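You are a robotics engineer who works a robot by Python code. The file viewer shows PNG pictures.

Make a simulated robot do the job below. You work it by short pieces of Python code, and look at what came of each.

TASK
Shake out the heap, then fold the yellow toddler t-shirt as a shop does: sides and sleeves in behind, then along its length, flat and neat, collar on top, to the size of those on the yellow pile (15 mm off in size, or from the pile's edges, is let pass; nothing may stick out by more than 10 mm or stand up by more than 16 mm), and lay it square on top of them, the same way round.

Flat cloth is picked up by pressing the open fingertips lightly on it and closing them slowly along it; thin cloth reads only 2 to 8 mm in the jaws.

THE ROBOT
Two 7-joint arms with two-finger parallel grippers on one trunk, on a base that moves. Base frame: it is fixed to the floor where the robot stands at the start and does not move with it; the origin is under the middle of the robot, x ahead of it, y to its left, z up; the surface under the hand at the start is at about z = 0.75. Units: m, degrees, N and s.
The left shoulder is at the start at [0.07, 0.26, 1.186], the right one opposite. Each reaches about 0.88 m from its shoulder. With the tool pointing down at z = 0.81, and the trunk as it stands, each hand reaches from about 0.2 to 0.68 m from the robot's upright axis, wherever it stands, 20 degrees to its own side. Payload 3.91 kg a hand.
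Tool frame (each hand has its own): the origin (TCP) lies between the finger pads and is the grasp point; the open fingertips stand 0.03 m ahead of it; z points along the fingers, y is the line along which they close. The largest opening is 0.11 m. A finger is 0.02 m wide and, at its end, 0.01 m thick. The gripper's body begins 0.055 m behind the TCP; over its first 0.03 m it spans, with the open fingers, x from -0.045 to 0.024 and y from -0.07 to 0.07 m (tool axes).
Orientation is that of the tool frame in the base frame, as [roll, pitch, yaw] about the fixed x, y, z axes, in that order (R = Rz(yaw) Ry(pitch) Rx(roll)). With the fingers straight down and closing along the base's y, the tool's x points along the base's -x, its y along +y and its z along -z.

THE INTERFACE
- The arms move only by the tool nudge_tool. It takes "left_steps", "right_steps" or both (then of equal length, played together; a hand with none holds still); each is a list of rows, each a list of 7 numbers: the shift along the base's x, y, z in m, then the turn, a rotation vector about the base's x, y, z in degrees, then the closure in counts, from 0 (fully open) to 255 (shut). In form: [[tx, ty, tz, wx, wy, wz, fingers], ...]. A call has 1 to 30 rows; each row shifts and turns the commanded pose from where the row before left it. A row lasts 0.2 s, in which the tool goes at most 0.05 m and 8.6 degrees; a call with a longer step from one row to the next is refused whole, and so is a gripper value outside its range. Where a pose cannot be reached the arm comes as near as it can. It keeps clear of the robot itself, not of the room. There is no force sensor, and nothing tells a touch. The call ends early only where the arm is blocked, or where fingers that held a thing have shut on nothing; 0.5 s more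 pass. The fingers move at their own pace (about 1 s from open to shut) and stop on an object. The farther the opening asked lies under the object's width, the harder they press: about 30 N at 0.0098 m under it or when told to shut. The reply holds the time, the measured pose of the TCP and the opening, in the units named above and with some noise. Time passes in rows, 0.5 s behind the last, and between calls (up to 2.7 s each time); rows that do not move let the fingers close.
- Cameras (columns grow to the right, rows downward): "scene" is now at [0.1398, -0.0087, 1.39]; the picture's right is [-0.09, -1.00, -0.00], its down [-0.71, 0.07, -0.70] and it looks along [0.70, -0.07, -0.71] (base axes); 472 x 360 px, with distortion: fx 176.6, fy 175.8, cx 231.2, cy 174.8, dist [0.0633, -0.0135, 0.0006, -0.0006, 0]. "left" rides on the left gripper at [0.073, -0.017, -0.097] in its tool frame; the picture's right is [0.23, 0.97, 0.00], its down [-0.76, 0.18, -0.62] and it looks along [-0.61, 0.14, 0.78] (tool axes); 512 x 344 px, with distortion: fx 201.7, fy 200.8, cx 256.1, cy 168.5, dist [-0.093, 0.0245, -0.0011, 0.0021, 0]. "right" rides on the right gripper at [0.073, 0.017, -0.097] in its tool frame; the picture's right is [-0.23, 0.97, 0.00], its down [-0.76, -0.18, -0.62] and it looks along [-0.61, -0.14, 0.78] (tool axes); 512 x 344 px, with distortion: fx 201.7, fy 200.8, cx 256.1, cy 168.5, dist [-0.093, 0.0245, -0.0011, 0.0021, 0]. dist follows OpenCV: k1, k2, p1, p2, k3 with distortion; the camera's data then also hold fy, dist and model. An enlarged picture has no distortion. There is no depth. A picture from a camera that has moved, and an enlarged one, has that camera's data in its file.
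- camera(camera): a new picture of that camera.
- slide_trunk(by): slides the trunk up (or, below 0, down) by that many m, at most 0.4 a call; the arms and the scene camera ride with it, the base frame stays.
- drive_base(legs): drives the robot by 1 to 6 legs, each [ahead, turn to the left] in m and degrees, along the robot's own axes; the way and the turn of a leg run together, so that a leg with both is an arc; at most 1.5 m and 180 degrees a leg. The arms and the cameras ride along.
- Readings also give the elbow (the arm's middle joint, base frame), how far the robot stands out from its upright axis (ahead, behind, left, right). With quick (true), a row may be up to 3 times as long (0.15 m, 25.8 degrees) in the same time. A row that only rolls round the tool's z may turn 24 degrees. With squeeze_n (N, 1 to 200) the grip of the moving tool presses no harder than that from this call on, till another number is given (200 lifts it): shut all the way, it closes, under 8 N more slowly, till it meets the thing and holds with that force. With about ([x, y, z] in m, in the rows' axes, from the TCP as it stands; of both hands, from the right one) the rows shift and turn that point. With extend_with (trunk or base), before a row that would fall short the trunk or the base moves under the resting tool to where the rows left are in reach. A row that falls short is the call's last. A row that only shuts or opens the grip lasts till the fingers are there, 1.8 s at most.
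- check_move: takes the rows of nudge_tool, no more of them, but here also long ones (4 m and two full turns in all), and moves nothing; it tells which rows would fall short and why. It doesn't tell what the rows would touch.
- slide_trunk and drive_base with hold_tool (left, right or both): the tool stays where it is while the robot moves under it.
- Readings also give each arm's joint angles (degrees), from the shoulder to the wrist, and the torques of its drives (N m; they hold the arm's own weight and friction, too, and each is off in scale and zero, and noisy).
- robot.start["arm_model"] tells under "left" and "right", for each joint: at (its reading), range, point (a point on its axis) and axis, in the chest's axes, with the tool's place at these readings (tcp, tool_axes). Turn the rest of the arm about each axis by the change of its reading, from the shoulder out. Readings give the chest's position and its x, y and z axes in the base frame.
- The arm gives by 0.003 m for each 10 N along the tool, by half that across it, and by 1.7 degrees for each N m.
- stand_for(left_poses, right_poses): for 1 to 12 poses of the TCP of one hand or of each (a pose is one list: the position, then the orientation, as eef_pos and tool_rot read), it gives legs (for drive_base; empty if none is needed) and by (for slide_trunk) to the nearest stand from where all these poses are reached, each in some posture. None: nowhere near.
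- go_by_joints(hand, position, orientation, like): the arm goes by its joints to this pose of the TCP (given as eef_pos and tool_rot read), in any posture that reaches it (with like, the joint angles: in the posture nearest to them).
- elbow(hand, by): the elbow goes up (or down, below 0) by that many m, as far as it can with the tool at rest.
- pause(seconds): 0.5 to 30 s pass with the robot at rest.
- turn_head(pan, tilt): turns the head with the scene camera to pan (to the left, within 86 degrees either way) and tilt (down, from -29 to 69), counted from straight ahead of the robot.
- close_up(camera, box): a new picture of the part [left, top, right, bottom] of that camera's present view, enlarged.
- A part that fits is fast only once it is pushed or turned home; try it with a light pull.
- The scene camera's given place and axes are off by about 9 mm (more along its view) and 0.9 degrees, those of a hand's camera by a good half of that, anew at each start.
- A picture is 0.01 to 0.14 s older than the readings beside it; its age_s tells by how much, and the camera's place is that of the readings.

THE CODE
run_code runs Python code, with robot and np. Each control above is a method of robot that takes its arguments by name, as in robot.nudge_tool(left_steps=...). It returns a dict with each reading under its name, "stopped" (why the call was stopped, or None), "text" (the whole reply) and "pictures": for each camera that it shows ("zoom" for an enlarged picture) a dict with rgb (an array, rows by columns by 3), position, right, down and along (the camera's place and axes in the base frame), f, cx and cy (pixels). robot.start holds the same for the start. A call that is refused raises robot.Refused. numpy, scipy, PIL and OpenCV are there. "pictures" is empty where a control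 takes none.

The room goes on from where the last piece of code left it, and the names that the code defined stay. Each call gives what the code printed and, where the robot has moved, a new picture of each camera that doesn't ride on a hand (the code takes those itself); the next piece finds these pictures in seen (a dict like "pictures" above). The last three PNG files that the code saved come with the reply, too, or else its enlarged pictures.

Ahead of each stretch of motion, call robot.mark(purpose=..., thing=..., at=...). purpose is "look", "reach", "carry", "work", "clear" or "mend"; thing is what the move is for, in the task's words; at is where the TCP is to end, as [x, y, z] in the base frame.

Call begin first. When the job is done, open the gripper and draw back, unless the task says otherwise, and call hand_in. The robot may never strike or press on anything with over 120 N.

Request:
begin()

```text
The code runs in /workdir/runs/start0.
time_s: 0.0
left_eef_pos: [0.6146, 0.1519, 1.1138]
left_tool_rot: [180.0, 0.0, -180.0]
left_gripper_width: 0.1099
left_joint angles: [125.4, 5.6, -128.5, 69.2, -71.3, 44.7, 148.8]
left_joint torques: [23.12, 0.42, 5.34, -4.16, 0.07, -0.08, -0.01]
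left_elbow: [0.39, 0.273, 1.39]
right_eef_pos: [0.5628, -0.2994, 1.0534]
right_tool_rot: [-180.0, -0.1, -179.8]
right_gripper_width: 0.1099
right_joint angles: [124.0, 30.6, -125.8, 92.3, -72.0, 28.2, 146.8]
right_joint torques: [18.86, -5.13, 5.61, -3.73, -0.1, 0.17, -0.08]
right_elbow: [0.361, -0.431, 1.361]
trunk travel left (down, up): [-0.696, 0.244]
robot x, y, heading: [0.0003, 0.0009, 0.3]
stands out: [0.67, 0.28, 0.35, 0.51]
chest position: [0.0003, -0.0001, 1.1864]
chest axes: [[1.0, 0.0, -0.0002], [0.0, 1.0, 0.0001], [0.0002, -0.0001, 1.0]]
head pan, tilt: [-5.4, 45.5]
at 0 s; pictures: scene
```

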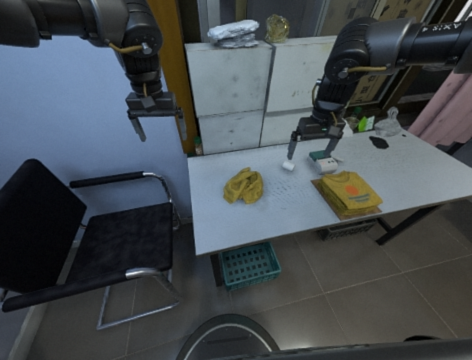

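```python
import json
s=robot.start
print(s.keys())
for k,v in s.items():
    if k not in('pictures','text'): print(k,v)
p=s['pictures']['scene']; print({k:v for k,v in p.items() if k!='rgb'})
from PIL import Image
def save(p,name,scale=1):
    im=Image.fromarray(p['rgb'] if isinstance(p,dict) else p)
    if scale!=1: im=im.resize((int(im.width*scale),int(im.height*scale)),Image.LANCZOS)
    im.save(name)
r=robot.close_up(camera='scene',box=[170,110,472,290]); z0=r['pictures']['zoom']; save(z0,'z0.png'); print({k:v for k,v in z0.items() if k!='rgb'}, z0['rgb'].shape)
l0=robot.camera(camera='left')['pictures']['left']; r0=robot.camera(camera='right')['pictures']['right']
save(l0,'l0.png',2);save(r0,'r0.png',2)
print({k:v for k,v in l0.items() if k!='rgb'})
```

```text
dict_keys(['stopped', 'text', 'time_s', 'left_eef_pos', 'left_tool_rot', 'left_gripper_width', 'left_joint angles', 'left_joint torques', 'left_elbow', 'right_eef_pos', 'right_tool_rot', 'right_gripper_width', 'right_joint angles', 'right_joint torques', 'right_elbow', 'trunk travel left (down, up)', 'robot x, y, heading', 'stands out', 'chest position', 'chest axes', 'head pan, tilt', 'pictures', 'arm_model'])
stopped None
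time_s 0.0
left_eef_pos [0.6146, 0.1519, 1.1138]
left_tool_rot [180.0, 0.0, -180.0]
left_gripper_width 0.1099
left_joint angles [125.4, 5.6, -128.5, 69.2, -71.3, 44.7, 148.8]
left_joint torques [23.12, 0.42, 5.34, -4.16, 0.07, -0.08, -0.01]
left_elbow [0.39, 0.273, 1.39]
right_eef_pos [0.5628, -0.2994, 1.0534]
right_tool_rot [-180.0, -0.1, -179.8]
right_gripper_width 0.1099
right_joint angles [124.0, 30.6, -125.8, 92.3, -72.0, 28.2, 146.8]
right_joint torques [18.86, -5.13, 5.61, -3.73, -0.1, 0.17, -0.08]
right_elbow [0.361, -0.431, 1.361]
trunk travel left (down, up) [-0.696, 0.244]
robot x, y, heading [0.0003, 0.0009, 0.3]
stands out [0.67, 0.28, 0.35, 0.51]
chest position [0.0003, -0.0001, 1.1864]
chest axes [[1.0, 0.0, -0.0002], [0.0, 1.0, 0.0001], [0.0002, -0.0001, 1.0]]
head pan, tilt [-5.4, 45.5]
arm_model {'left': {'at': [125.38, 5.64, -128.51, 69.16, -71.29, 44.73, 148.77], 'range': [[-66.0, 170.0], [-23.0, 147.0], [-147.0, 147.0], [2.0, 144.0], [-84.0, 84.0], [-115.0, 115.0], [-172.0, 172.0]], 'point': [[0.0698, 0.1879, 0.0001], [0.0698, 0.2603, 0.0001], [0.1618, 0.2714, 0.0655], [0.3899, 0.2733, 0.2038], [0.5675, 0.124, 0.1728], [0.6141, 0.1522, 0.1177], [0.6141, 0.1522, 0.0627]], 'axis': [[0.0, -1.0, 0.0001], [-0.5792, 0.0001, 0.8152], [-0.8112, -0.0983, -0.5764], [0.4034, 0.6196, -0.6733], [-0.6075, -0.3689, -0.7034], [-0.5187, 0.8549, -0.0004], [0.0002, 0.0005, 1.0]], 'slides': [False, False, False, False, False, False, False], 'tcp': [0.6141, 0.1521, -0.0723], 'tool_axes': [[-1.0, -0.0003, 0.0002], [-0.0003, 1.0, -0.0005], [-0.0002, -0.0005, -1.0]]}, 'right': {'at': [124.02, 30.56, -125.82, 92.3, -72.04, 28.16, 146.82], 'range': [[-66.0, 170.0], [-23.0, 147.0], [-147.0, 147.0], [2.0, 144.0], [-84.0, 84.0], [-115.0, 115.0], [-172.0, 172.0]], 'point': [[0.0698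, -0.1877, 0.0001], [0.0698, -0.26, 0.0001], [0.1508, -0.3178, 0.0548], [0.3605, -0.4308, 0.1746], [0.532, -0.279, 0.1257], [0.5626, -0.299, 0.0574], [0.5625, -0.2991, 0.0024]], 'axis': [[0.0, -1.0, 0.0001], [0.5596, -0.0001, -0.8287], [0.7136, -0.5084, 0.4819], [-0.2072, 0.504, 0.8385], [0.7399, -0.48, 0.4713], [0.5449, 0.8385, -0.0016], [-0.0014, -0.0009, -1.0]], 'slides': [False, False, False, False, False, False, False], 'tcp': [0.5623, -0.2992, -0.1326], 'tool_axes': [[-1.0, -0.0028, 0.0014], [-0.0028, 1.0, -0.0009], [-0.0014, -0.0009, -1.0]]}}
{'position': array([ 0.1398, -0.0087,  1.39  ]), 'right': array([-9.490e-02, -9.955e-01, -1.000e-04]), 'down': array([-0.7101,  0.0677, -0.7008]), 'along': array([ 0.6977, -0.0664, -0.7133]), 'f': 176.6, 'cx': 231.2, 'cy': 174.8, 'fy': 175.8, 'dist': array([ 0.0633, -0.0135,  0.0006, -0.0006,  0.    ]), 'model': 'radial', 'age_s': 0.045}
{'position': array([ 0.1398, -0.0087,  1.39  ]), 'right': array([-9.490e-02, -9.955e-01, -1.000e-04]), 'down': array([-0.7101,  0.0677, -0.7008]), 'along': array([ 0.6977, -0.0664, -0.7133]), 'f': 290.9, 'cx': 99.7, 'cy': 138.9, 'age_s': 0.045} (357, 472, 3)
{'position': array([0.5405, 0.1359, 1.2108]), 'right': array([-2.280e-01,  9.737e-01, -9.000e-04]), 'down': array([0.7621, 0.1791, 0.6222]), 'along': array([ 0.606 ,  0.1411, -0.7829]), 'f': 201.7, 'cx': 256.1, 'cy': 168.5, 'fy': 200.8, 'dist': array([-0.093 ,  0.0245, -0.0011,  0.0021,  0.    ]), 'model': 'radial', 'age_s': 0.05}
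at 0 s; pictures: z0.png, l0.png, r0.png
```

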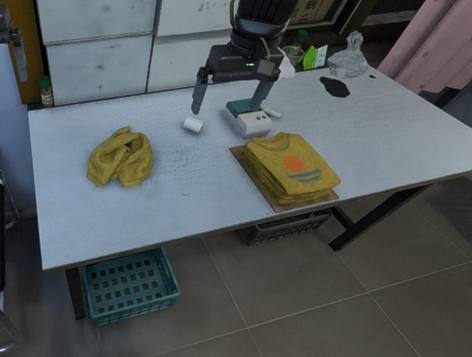

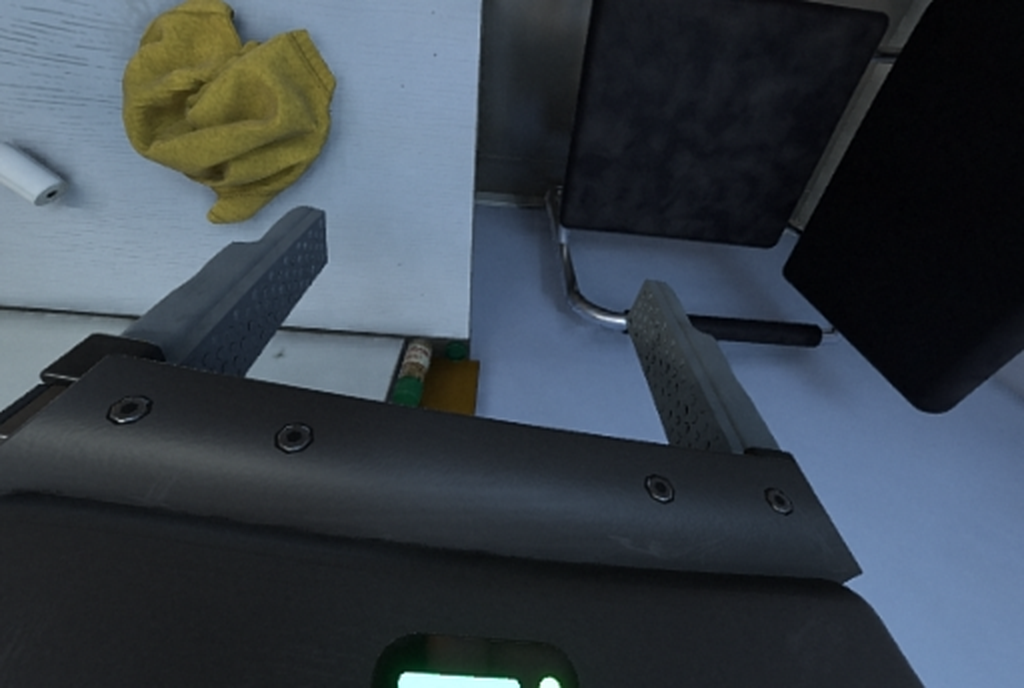

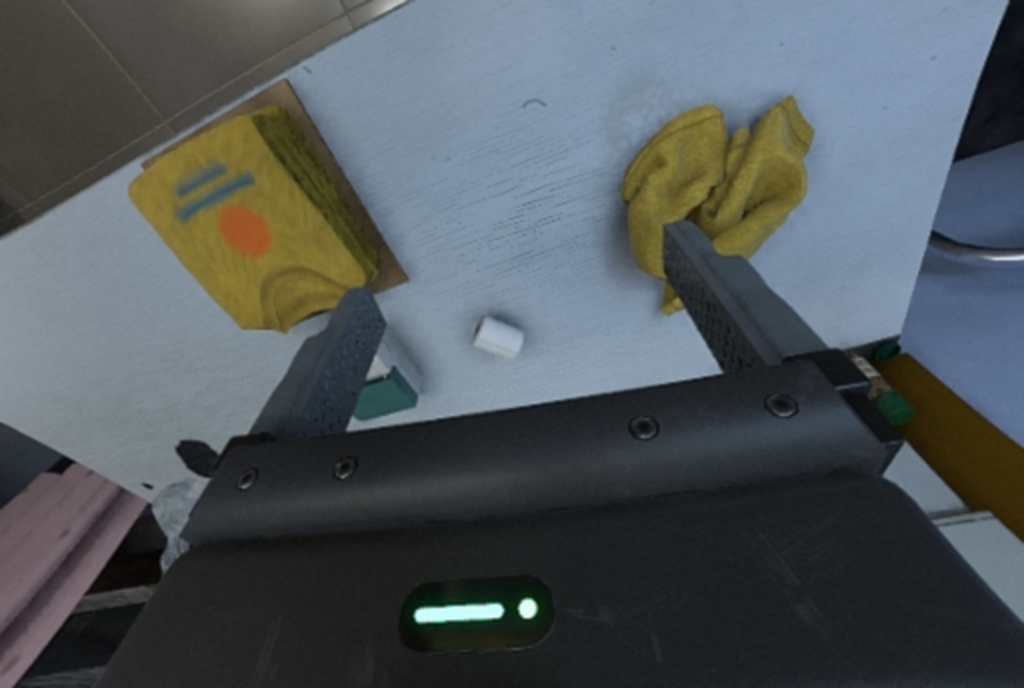

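```python
import cv2
from scipy.spatial.transform import Rotation as Rot
def K(p): return np.array([[p['f'],0,p['cx']],[0,p.get('fy',p['f']),p['cy']],[0,0,1.]])
def D(p): return np.array(p.get('dist',np.zeros(5)),float)
def RM(p): return np.array([p['right'],p['down'],p['along']],float)
def proj(p,P):
    P=np.atleast_2d(np.array(P,float)); c=(P-p['position'])@RM(p).T
    x=c[:,0]/c[:,2]; y=c[:,1]/c[:,2]; k1,k2,p1,p2,k3=D(p); r2=x*x+y*y
    f=1+k1*r2+k2*r2**2+k3*r2**3
    xd=x*f+2*p1*x*y+p2*(r2+2*x*x); yd=y*f+p1*(r2+2*y*y)+2*p2*x*y
    k=K(p); uv=np.stack([k[0,0]*xd+k[0,2],k[1,1]*yd+k[1,2]],1)
    uv[(c[:,2]<=0.01)|(r2>3.2)]=-1e4
    return uv
def ray(p,uv):
    uv=np.array(uv,float).reshape(-1,1,2)
    n=cv2.undistortPointsIter(uv,K(p),D(p),None,None,(cv2.TERM_CRITERIA_COUNT|cv2.TERM_CRITERIA_EPS,50,1e-9)).reshape(-1,2)
    d=np.c_[n,np.ones(len(n))]@RM(p); return d/np.linalg.norm(d,axis=1)[:,None]
def hit(p,uv,z):
    d=ray(p,uv); t=(z-p['position'][2])/d[:,2]; return p['position']+d*t[:,None]
def tri(*obs):
    A=np.zeros((3,3));b=np.zeros(3)
    for p,uv in obs:
        d=ray(p,uv)[0]; M=np.eye(3)-np.outer(d,d); A+=M; b+=M@p['position']
    X=np.linalg.solve(A,b); e=[np.linalg.norm(np.cross(X-p['position'],ray(p,uv)[0])) for p,uv in obs]
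    return X,np.round(e,4)
def ortho(p,z,xr,yr,res=0.001,grid=0.05):
    xs=np.arange(xr[1],xr[0],-res); ys=np.arange(yr[1],yr[0],-res)
    X,Y=np.meshgrid(xs,ys,indexing='ij')
    uv=proj(p,np.c_[X.ravel(),Y.ravel(),np.full(X.size,z)]).astype(np.float32)
    im=cv2.remap(p['rgb'],uv[:,0].reshape(X.shape),uv[:,1].reshape(X.shape),cv2.INTER_CUBIC)
    if grid:
        ov=im.copy()
        gx=np.arange(np.ceil(xr[0]/grid-1e-6)*grid,xr[1],grid); gy=np.arange(np.ceil(yr[0]/grid-1e-6)*grid,yr[1],grid)
        for x in gx:
            v=int(round((xr[1]-x)/res)); cv2.line(ov,(0,v),(im.shape[1],v),(255,0,0),1)
        for y in gy:
            u=int(round((yr[1]-y)/res)); cv2.line(ov,(u,0),(u,im.shape[0]),(255,0,0),1)
        im=cv2.addWeighted(ov,0.3,im,0.7,0)
        for x in gx: cv2.putText(im,'%.2f'%x,(2,int((xr[1]-x)/res)-2),cv2.FONT_HERSHEY_SIMPLEX,0.4,(255,255,255),1,cv2.LINE_AA)
        for y in gy: cv2.putText(im,'%.2f'%y,(int((yr[1]-y)/res)-15,12),cv2.FONT_HERSHEY_SIMPLEX,0.4,(255,255,255),1,cv2.LINE_AA)
    return im
np.set_printoptions(precision=4,suppress=True)
s0=s['pictures']['scene']
save(ortho(z0,0.75,(0.25,1.05),(-0.85,0.3),0.001),'o1.png')
save(ortho(r0,0.75,(0.25,1.05),(-0.85,0.3),0.001),'o2.png')
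save(ortho(l0,0.75,(0.25,1.05),(-0.85,0.3),0.001),'o3.png')
```

```text
at 0 s; pictures: o1.png, o2.png, o3.png
```

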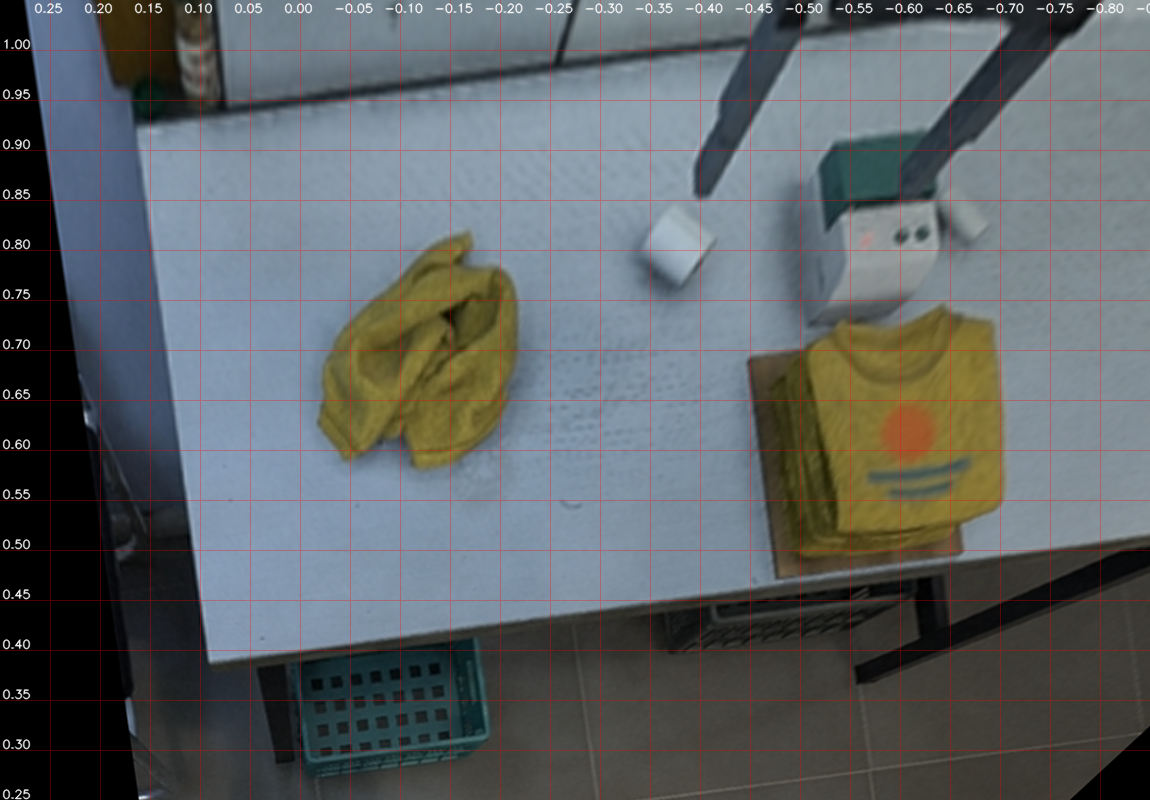

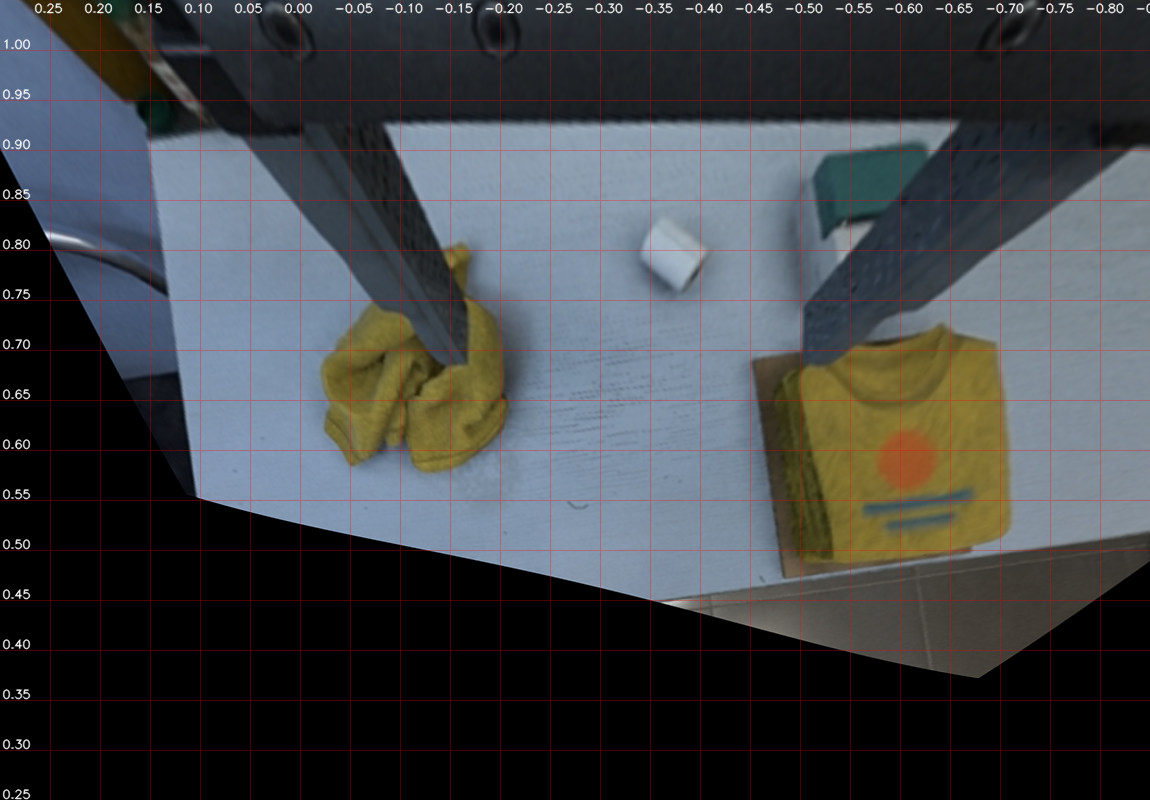

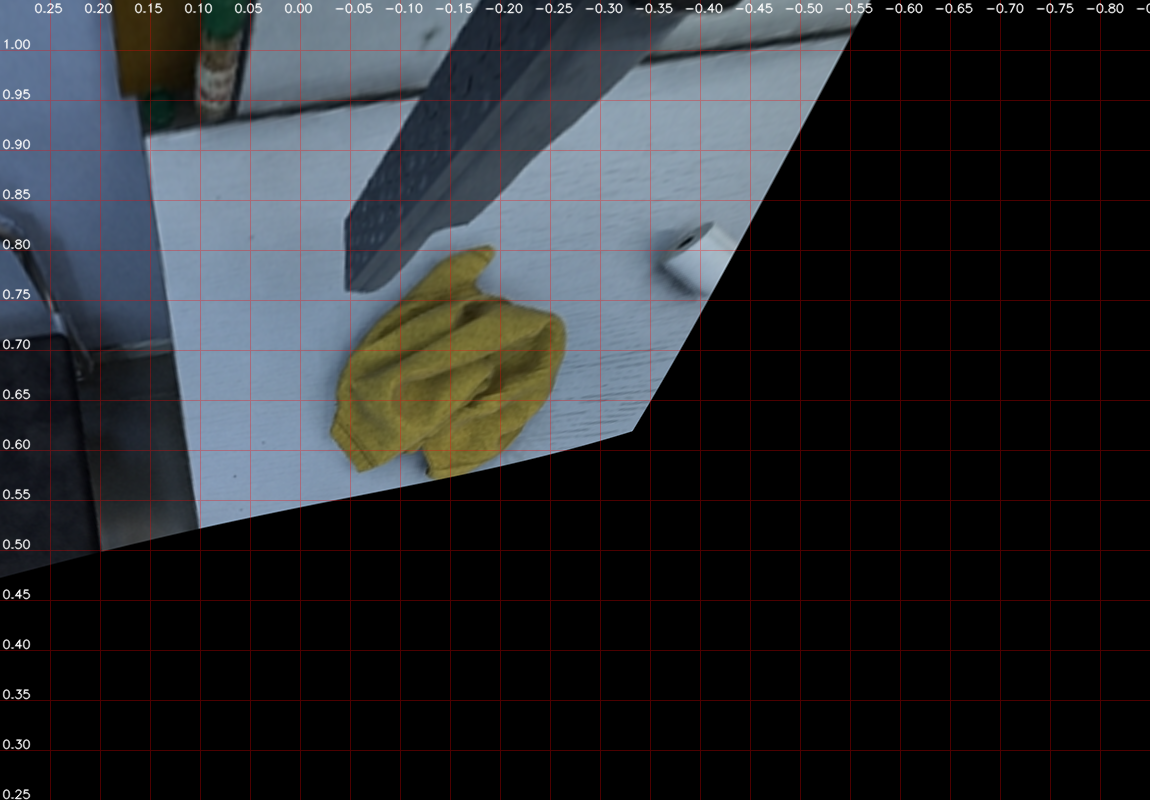

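```python
def cu(cam,box):
    return robot.close_up(camera=cam,box=[int(b) for b in box])['pictures']['zoom']
def cuw(cam,p,P,half):
    uv=proj(p,P)[0]; H,W=p['rgb'].shape[:2]
    hw=half; hh=half*H/W
    x0=np.clip(uv[0]-hw,0,W-2*hw); y0=np.clip(uv[1]-hh,0,H-2*hh)
    return cu(cam,[x0,y0,x0+2*hw,y0+2*hh])
zp=cu('scene',[305,160,390,228]); zh=cu('scene',[205,155,283,215])
zrp=cu('right',[50,30,220,180]); 
save(zp,'a.png',2); save(zh,'b.png',2); save(zrp,'c.png',2)
print(zp['rgb'].shape,zh['rgb'].shape,zrp['rgb'].shape)
```

```text
(357, 472, 3) (357, 472, 3) (346, 512, 3)
at 0 s; pictures: a.png, b.png, c.png
```

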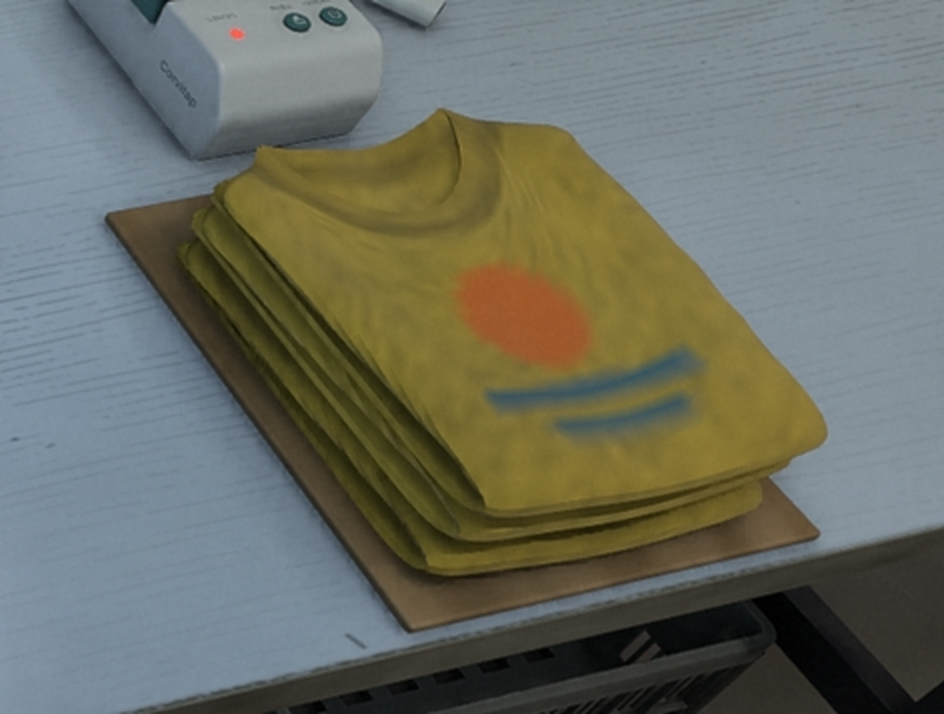

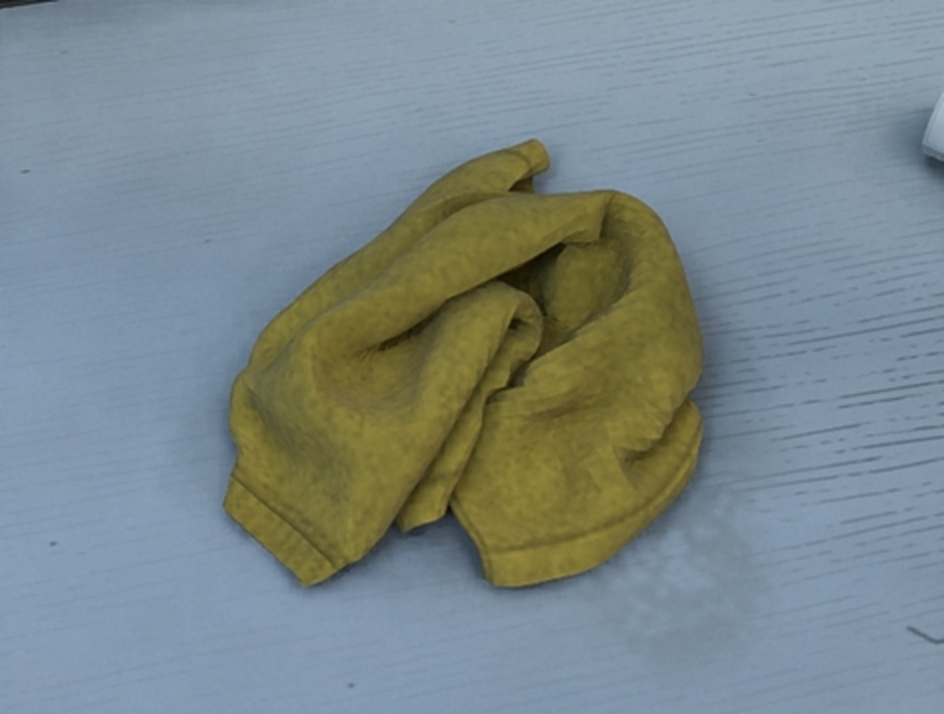

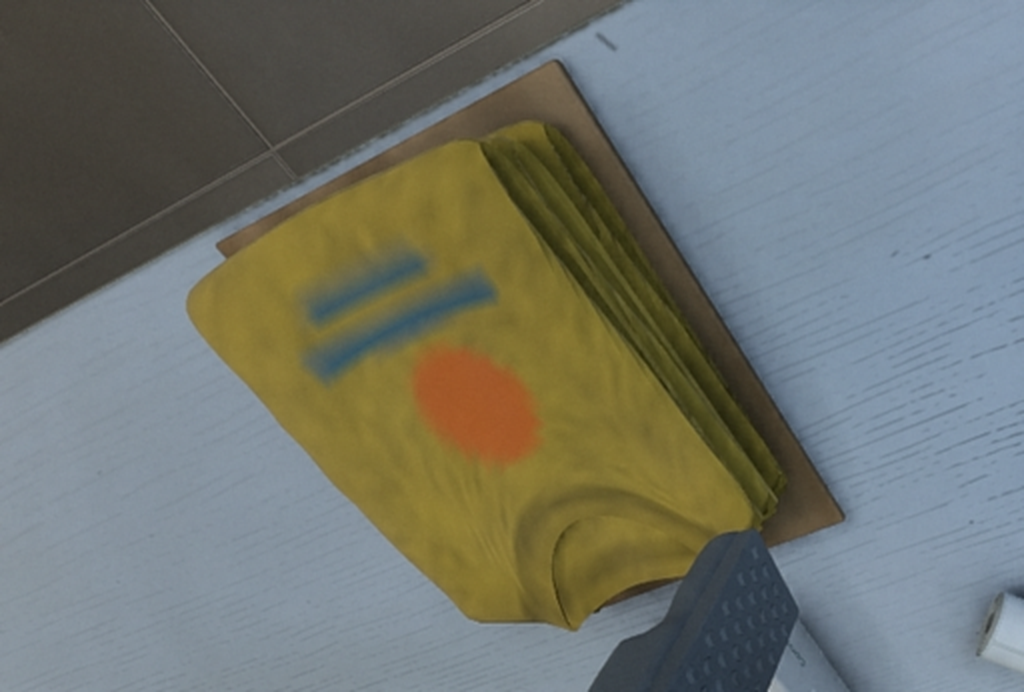

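```python
def h(u): return (np.array(u,float)+0.5)/2-0.5
prs={'orange':((523,316),(477,404)),'nl':((487,510),(478,140)),'collarR':((443,109),(575,630)),'fr':((565,128),(472,620)),'nr':((826,440),(188,300)),'bnl':((410,630),(557,60)),'bfl':((106,215),(843,518)),'bnr':((820,535),(217,245)),'mark':((355,640),(607,41))}
for k,(a,c) in prs.items(): print(k,*tri((zp,h(a)),(zrp,h(c))))
zl=cu('left',[45,0,215,115]); zr=cu('right',[280,35,440,165])
save(zl,'a.png',2); save(zr,'b.png',2)
save(ortho(zrp,0.80,(0.44,0.76),(-0.72,-0.42),0.0004,0.02),'c.png')
```

```text
orange [ 0.5768 -0.5612  0.8022] [0.0017 0.0017]
nl [ 0.4903 -0.4977  0.8002] [0.0021 0.0021]
collarR [ 0.6998 -0.5968  0.7972] [0.0008 0.0008]
fr [ 0.679  -0.6406  0.8019] [0.0012 0.0012]
nr [ 0.513  -0.6527  0.7943] [0.0027 0.0027]
bnl [ 0.4732 -0.4835  0.7452] [0.0022 0.0022]
bfl [ 0.6949 -0.4537  0.745 ] [0.0016 0.0016]
bnr [ 0.4995 -0.671   0.7456] [0.0027 0.0027]
mark [ 0.4721 -0.4617  0.7429] [0.0023 0.0023]
at 0 s; pictures: a.png, b.png, c.png
```

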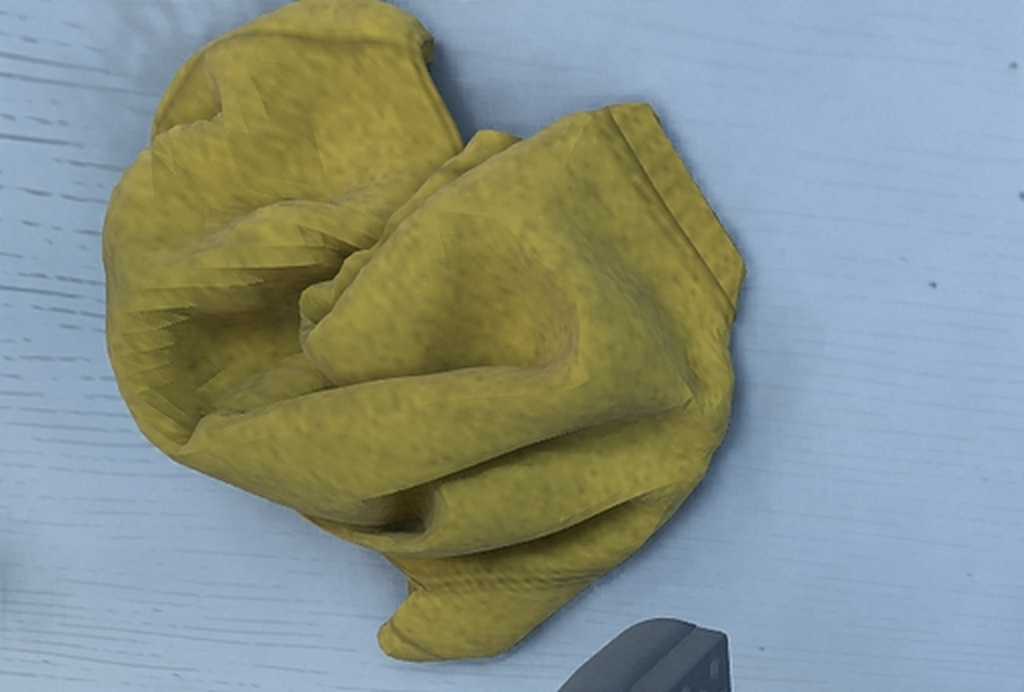

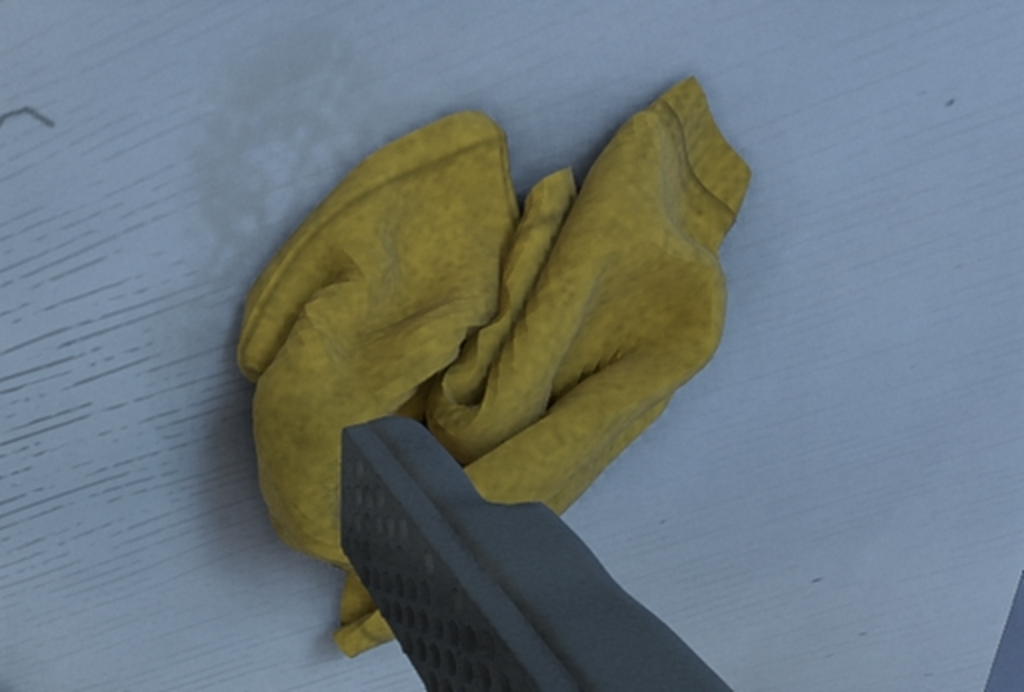

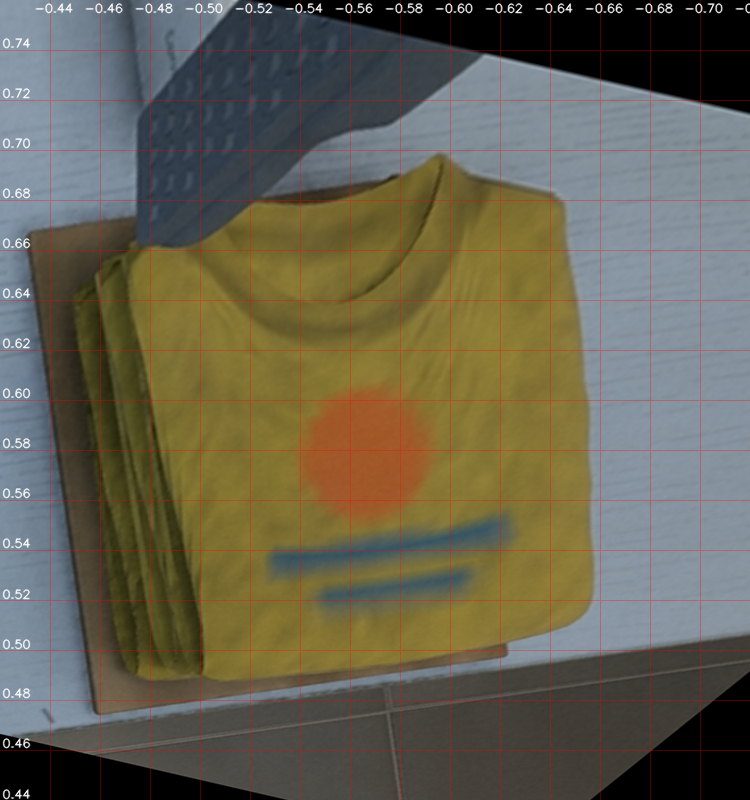

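```python
for nm,uv,z in [('basket near top l',(226,287),0.12),('basket near r',(281,270),0.12),('leg',(219,285),0.0),('base front',(232,315),0.2),('base front',(232,315),0.3),('grey basket',(325,232),0.1),('leg2',(381,243),0)]:
    print(nm,hit(s0,uv,z))
a=cu('left',[85,55,170,112]); b=cu('left',[95,5,180,62]); c=cu('scene',[150,200,420,360])
save(a,'a.png',2); save(b,'b.png',2); save(c,'c.png',2)
```

```text
basket near top l [[ 0.4244 -0.004   0.12  ]]
basket near r [[ 0.4852 -0.3665  0.12  ]]
leg [[0.4672 0.0425 0.    ]]
base front [[ 0.2819 -0.0266  0.2   ]]
base front [[ 0.27   -0.0251  0.3   ]]
grey basket [[ 0.7215 -0.7839  0.1   ]]
leg2 [[ 0.6481 -1.2251  0.    ]]
at 0 s; pictures: a.png, b.png, c.png
```

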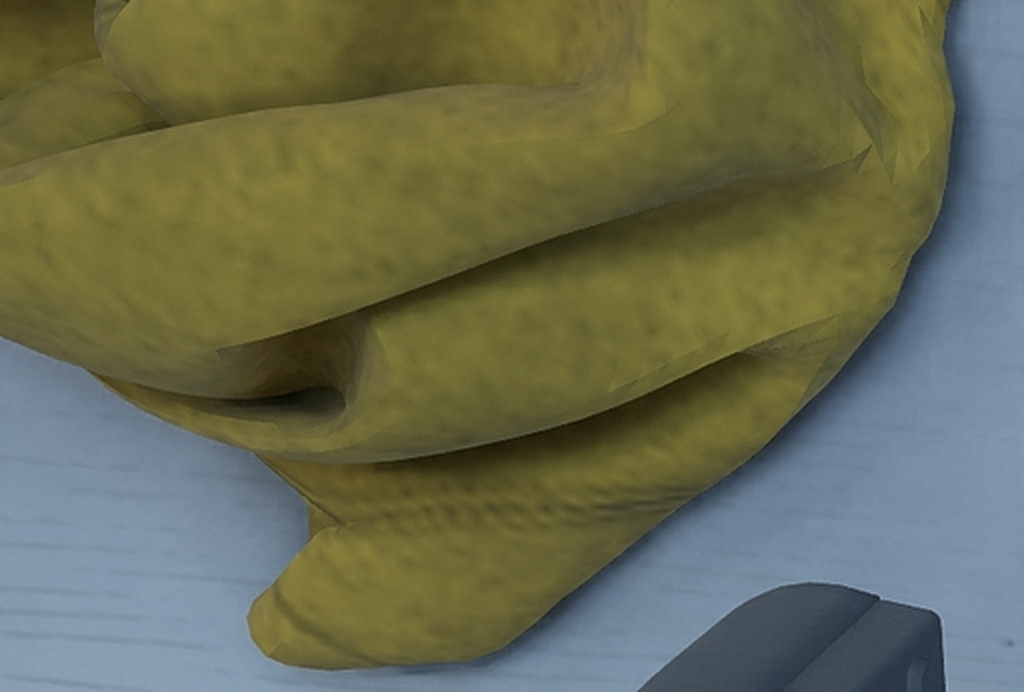

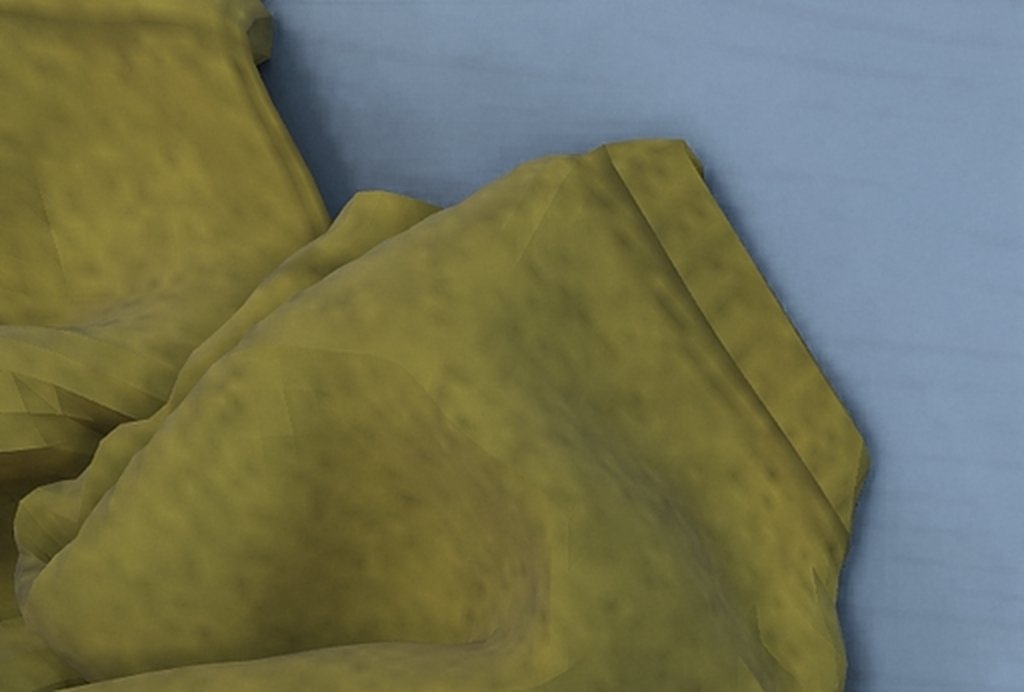

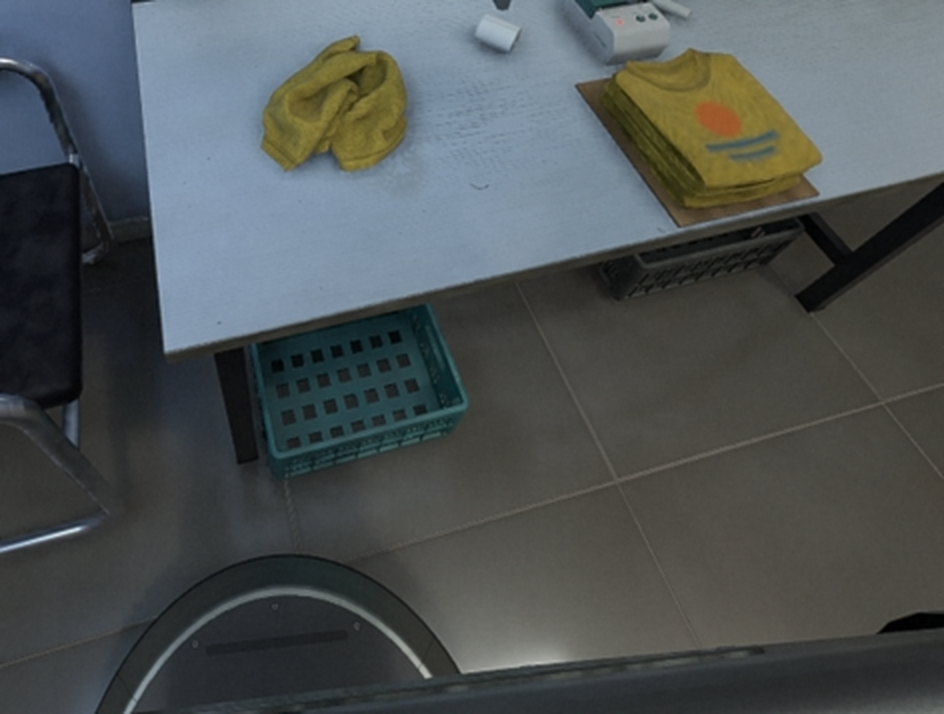

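```python
robot.mark(purpose='reach',thing='yellow toddler t-shirt',at=[0.72,-0.02,1.11])
r=robot.drive_base(legs=[[0,-62.5],[0.288,0],[0,69.7]])
print(r['text'])
```

```text
time_s: 7.9
left_eef_pos: [0.7211, -0.0266, 1.1139]
left_tool_rot: [-180.0, 0.0, -173.3]
left_gripper_width: 0.1099
left_joint angles: [125.3, 5.6, -128.4, 69.0, -71.5, 44.7, 148.6]
left_joint torques: [23.15, -0.51, 4.22, -4.63, 0.06, 0.09, 0.07]
left_elbow: [0.484, 0.068, 1.39]
right_eef_pos: [0.7222, -0.4813, 1.0531]
right_tool_rot: [-180.0, -0.1, -173.2]
right_gripper_width: 0.1099
right_joint angles: [123.9, 30.6, -125.7, 92.1, -72.2, 28.1, 146.7]
right_joint torques: [18.89, -4.92, 5.8, -3.7, -0.03, 0.08, -0.09]
right_elbow: [0.537, -0.635, 1.36]
trunk travel left (down, up): [-0.696, 0.244]
robot x, y, heading: [0.1229, -0.2488, 6.7]
stands out: [0.67, 0.28, 0.35, 0.52]
chest position: [0.1283, -0.2492, 1.1864]
chest axes: [[0.9932, 0.1161, -0.0002], [-0.1161, 0.9932, 0.0006], [0.0003, -0.0005, 1.0]]
head pan, tilt: [-5.4, 45.5]
at 8 s; pictures: scene
```

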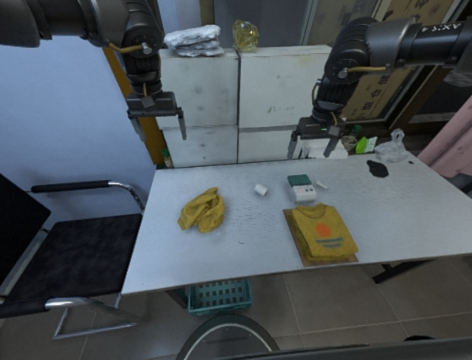

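```python
TH=7.5
RT=Rot.from_euler('z',TH,degrees=True); RTm=RT.as_matrix()   # table->base
def T(P): return np.array(P,float)@RTm      # base->table
def B(P): return np.array(P,float)@RTm.T    # table->base
def tp(p):
    q=dict(p)
    for k in('position','right','down','along'): q[k]=T(p[k])
    return q
def cam(c): 
    global last
    r=robot.camera(camera=c); return tp(r['pictures'][c])
def cu(c,box): return tp(robot.close_up(camera=c,box=[int(b) for b in box])['pictures']['zoom'])
last=r
def pose(hn,rr=None):
    rr=rr or last
    return T(rr[hn+'_eef_pos']), RT.inv()*Rot.from_euler('xyz',rr[hn+'_tool_rot'],degrees=True)
R0=Rot.from_matrix(np.diag([-1.,1,-1]))
def ori(yaw,lean=0,toward=0):
    # lean: the fingers point 'lean' degrees off straight down, toward azimuth 'toward'
    a=np.radians(toward); ax=np.array([np.sin(a),-np.cos(a),0])
    return Rot.from_rotvec(ax*np.radians(lean))*Rot.from_euler('z',yaw,degrees=True)*R0
print(ori(0,30,0).apply([0,0,1]))
S1=cam('scene'); L1=cam('left'); R1=cam('right')
save(L1,'a.png',2)
zh=cuw('scene',S1,[0.66,-0.2,0.77],40); save(zh,'b.png',2)
zw=cu('scene',[110,140,370,310]); save(ortho(zw,0.745,(0.35,1.0),(-0.8,0.1),0.001),'c.png')
print(pose('left')[0],pose('right')[0],T(last['chest position']))
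```

```text
[ 0.5    0.    -0.866]
[ 0.7115 -0.1205  1.1139] [ 0.6532 -0.5714  1.0531] [ 0.0947 -0.2638  1.1864]
at 8 s; pictures: a.png, b.png, c.png
```

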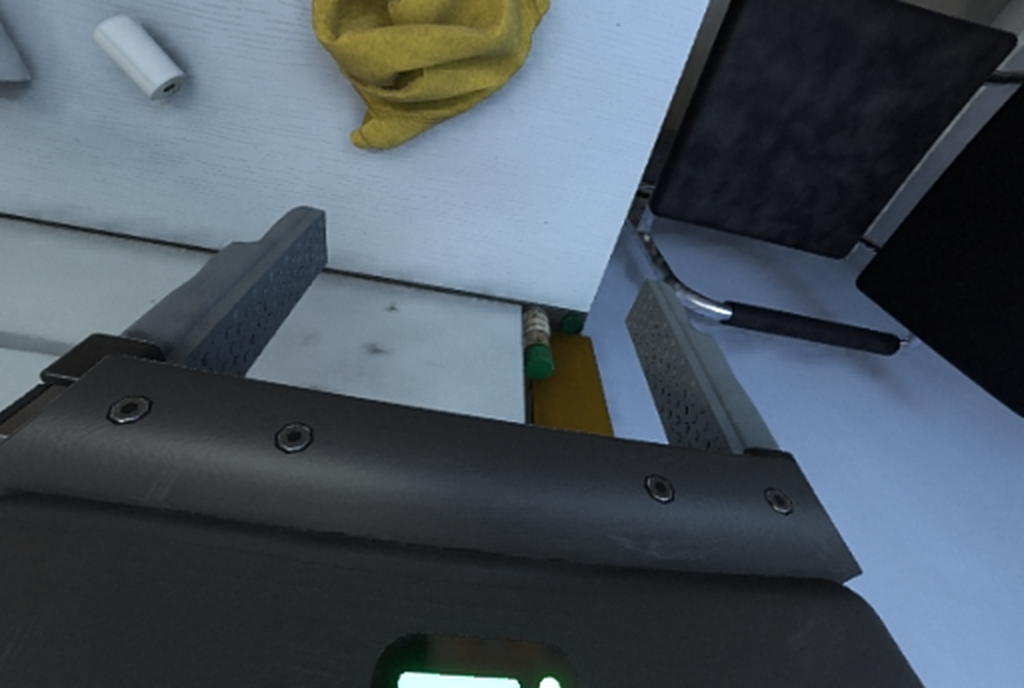

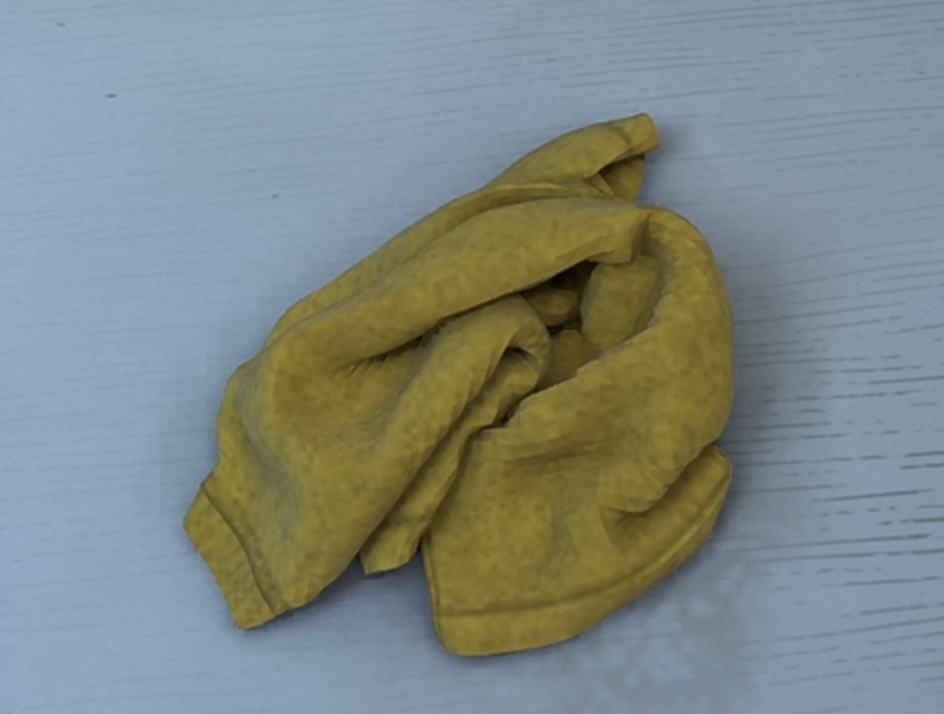

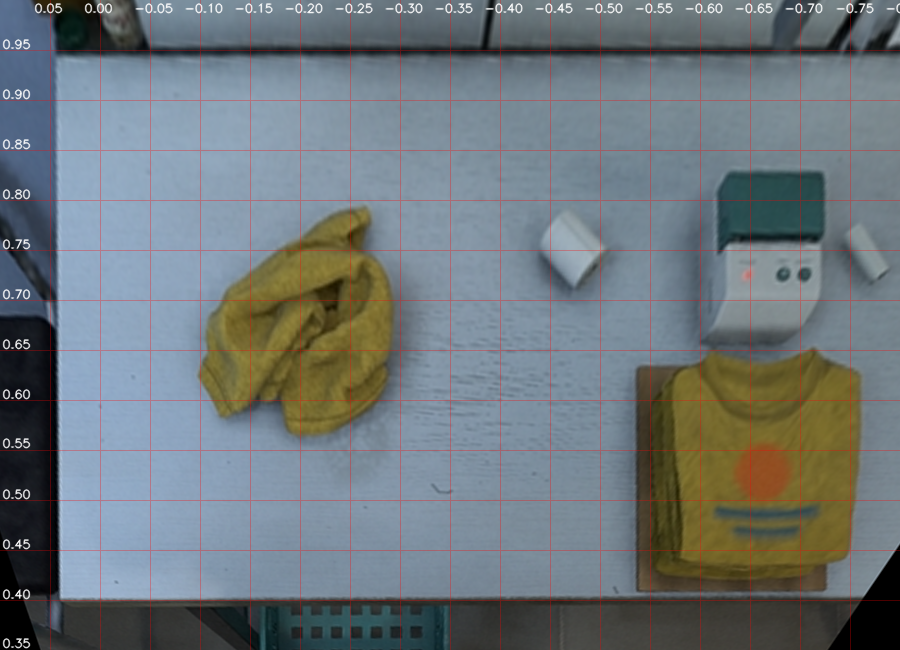

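```python
from scipy.interpolate import PchipInterpolator, CubicSpline
from scipy.spatial.transform import Slerp
cmd={hn:[*pose(hn),0.11] for hn in('left','right')}
def cnt(w): return float(np.clip(round(255*(1-w/0.11)),0,255))
def plan(hn,keys,ns):
    """keys: list of (pos,rot,w) (None keeps), ns rows per segment"""
    P=[cmd[hn][0]];Q=[cmd[hn][1]];W=[cmd[hn][2]]
    for p,q,w in keys:
        P.append(P[-1] if p is None else np.array(p,float));Q.append(Q[-1] if q is None else q);W.append(W[-1] if w is None else w)
    t=np.r_[0,np.cumsum(ns)].astype(float); tt=np.arange(0,t[-1]+1)
    def pc(vals):
        vals=np.array(vals,float); e=1.0
        return PchipInterpolator(np.r_[t[0]-e,t,t[-1]+e],np.concatenate([vals[:1],vals,vals[-1:]]))(tt)
    lin=lambda vals: np.array([np.interp(tt,t,c) for c in np.array(vals,float).reshape(len(t),-1).T]).T
    pos=0.7*pc(P)+0.3*lin(P)
    ang=np.r_[0,np.cumsum([max((Q[i+1]*Q[i].inv()).magnitude(),1e-6) for i in range(len(Q)-1)])]
    s=np.clip(0.5*pc(ang)+0.5*lin(ang)[:,0],0,ang[-1])
    rot=Slerp(ang,Rot.concatenate(Q))(s)
    w=np.interp(tt,t,W)
    return pos,rot,w
def rows_of(pos,rot,w):
    out=[]
    for i in range(1,len(pos)):
        out.append([*map(float,B(pos[i]-pos[i-1])),*map(float,B((rot[i]*rot[i-1].inv()).as_rotvec(degrees=True))),cnt(w[i])])
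    return out
def show(rr=None):
    rr=rr or last
    for hn in('left','right'):
        p,q=pose(hn,rr); e=p-cmd[hn][0]
        print(hn,p,'err',np.round(e*1000,1),'rot err %.1f'%np.degrees((q*cmd[hn][1].inv()).magnitude()),'w',rr[hn+'_gripper_width'],'q',rr[hn+'_joint angles'],'tau',rr[hn+'_joint torques'],'elb',T(rr[hn+'_elbow']))
    print('t',rr['time_s'],'stopped',rr['stopped'],'chest',T(rr['chest position']))
def go(ns,left=None,right=None,check=False,**kw):
    global last
    pl={hn:plan(hn,k,ns) for hn,k in(('left',left),('right',right)) if k is not None}
    rows={hn:rows_of(*v) for hn,v in pl.items()}
    for hn,v in rows.items():
        a=np.array(v); m1=np.linalg.norm(a[:,:3],axis=1).max(); m2=np.linalg.norm(a[:,3:6],axis=1).max()
        lim=3 if kw.get('quick') else 1
        if check or m1>0.05*lim or m2>8.6*lim: print(hn,'max step %.3f %.1f'%(m1,m2))
        if not check and (m1>0.05*lim or m2>8.6*lim): raise Exception('step too long')
    N=sum(ns)
    if check:
        k=int(np.ceil(N/30)); a={}
        for hn,(p,q,w) in pl.items():
            idx=np.unique(np.r_[np.arange(0,N,k),N]); a[hn+'_steps']=rows_of(p[idx],q[idx],w[idx])
        rr=robot.check_move(**a); print(rr['text']); return rr
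    for i in range(0,N,30):
        rr=robot.nudge_tool(**{hn+'_steps':v[i:i+30] for hn,v in rows.items()},**kw); last=rr
        j=min(i+30,N)
        for hn,(p,q,w) in pl.items(): cmd[hn]=[p[j],q[j],w[j]]
        if rr['stopped']:
            print('STOPPED',rr['text']); show()
            for hn in pl: cmd[hn][0],cmd[hn][1]=pose(hn)
            return rr
    show(); return rr
def mark(purpose,thing,at): robot.mark(purpose=purpose,thing=thing,at=[float(x) for x in B(at)])
ZT=0.745
for lean,tw,yaw in[(0,0,100),(20,60,60),(25,70,70),(30,50,50)]:
    print(lean,tw,yaw)
    go([14,6],left=[([0.59,-0.25,0.90],ori(-45),0.05),([0.60,-0.26,0.775],None,None)],right=[([0.74,-0.33,0.90],ori(yaw,lean,tw),0.05),([0.775,-0.26,0.775],None,None)],check=True)
```

```text
0 0 100
left max step 0.026 3.9
right max step 0.030 9.0
right hand would fall short: row 16, 17, 18, 19, 20 (row 16: the arm would meet the other arm; short by 0.009 m and 0.0 degrees; the last pose is in reach with the trunk moved by -0.05 m; with extend_with the robot looks for a place from which the rows are in reach)
20 60 60
left max step 0.026 3.9
right max step 0.030 5.7
every row is in reach
25 70 70
left max step 0.026 3.9
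right max step 0.030 6.6
every row is in reach
30 50 50
left max step 0.026 3.9
right max step 0.030 5.2
every row is in reach
at 8 s; pictures: scene
```

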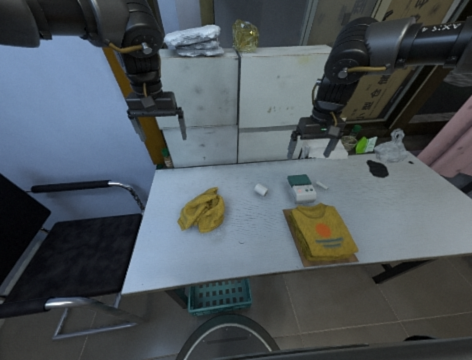

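```python
mark('reach','yellow toddler t-shirt (sleeves)',[0.575,-0.235,0.90])
go([14],left=[([0.565,-0.225,0.90],ori(-45),0.06)],right=[([0.745,-0.32,0.90],ori(85,22,70),0.06)])
L2=cam('left');R2=cam('right')
save(L2,'a.png',2);save(R2,'b.png',2)
```

```text
left [ 0.5653 -0.2247  0.8999] err [ 0.3  0.3 -0.1] rot err 0.2 w 0.0598 q [108.3, 1.7, -122.2, 103.7, -55.6, 10.9, 145.9] tau [21.43, 1.63, 5.91, -1.18, 0.14, 0.11, 0.01] elb [ 0.5333 -0.0248  1.29  ]
right [ 0.7446 -0.3193  0.8999] err [-0.4  0.7 -0.1] rot err 0.2 w 0.0596 q [101.6, 7.3, -127.8, 71.9, -34.4, 21.4, 80.0] tau [23.1, -1.72, 5.58, -3.97, 0.67, 0.15, -0.11] elb [ 0.5342 -0.5545  1.244 ]
t 11.2 stopped None chest [ 0.0947 -0.2634  1.1863]
at 11 s; pictures: scene, a.png, b.png
```

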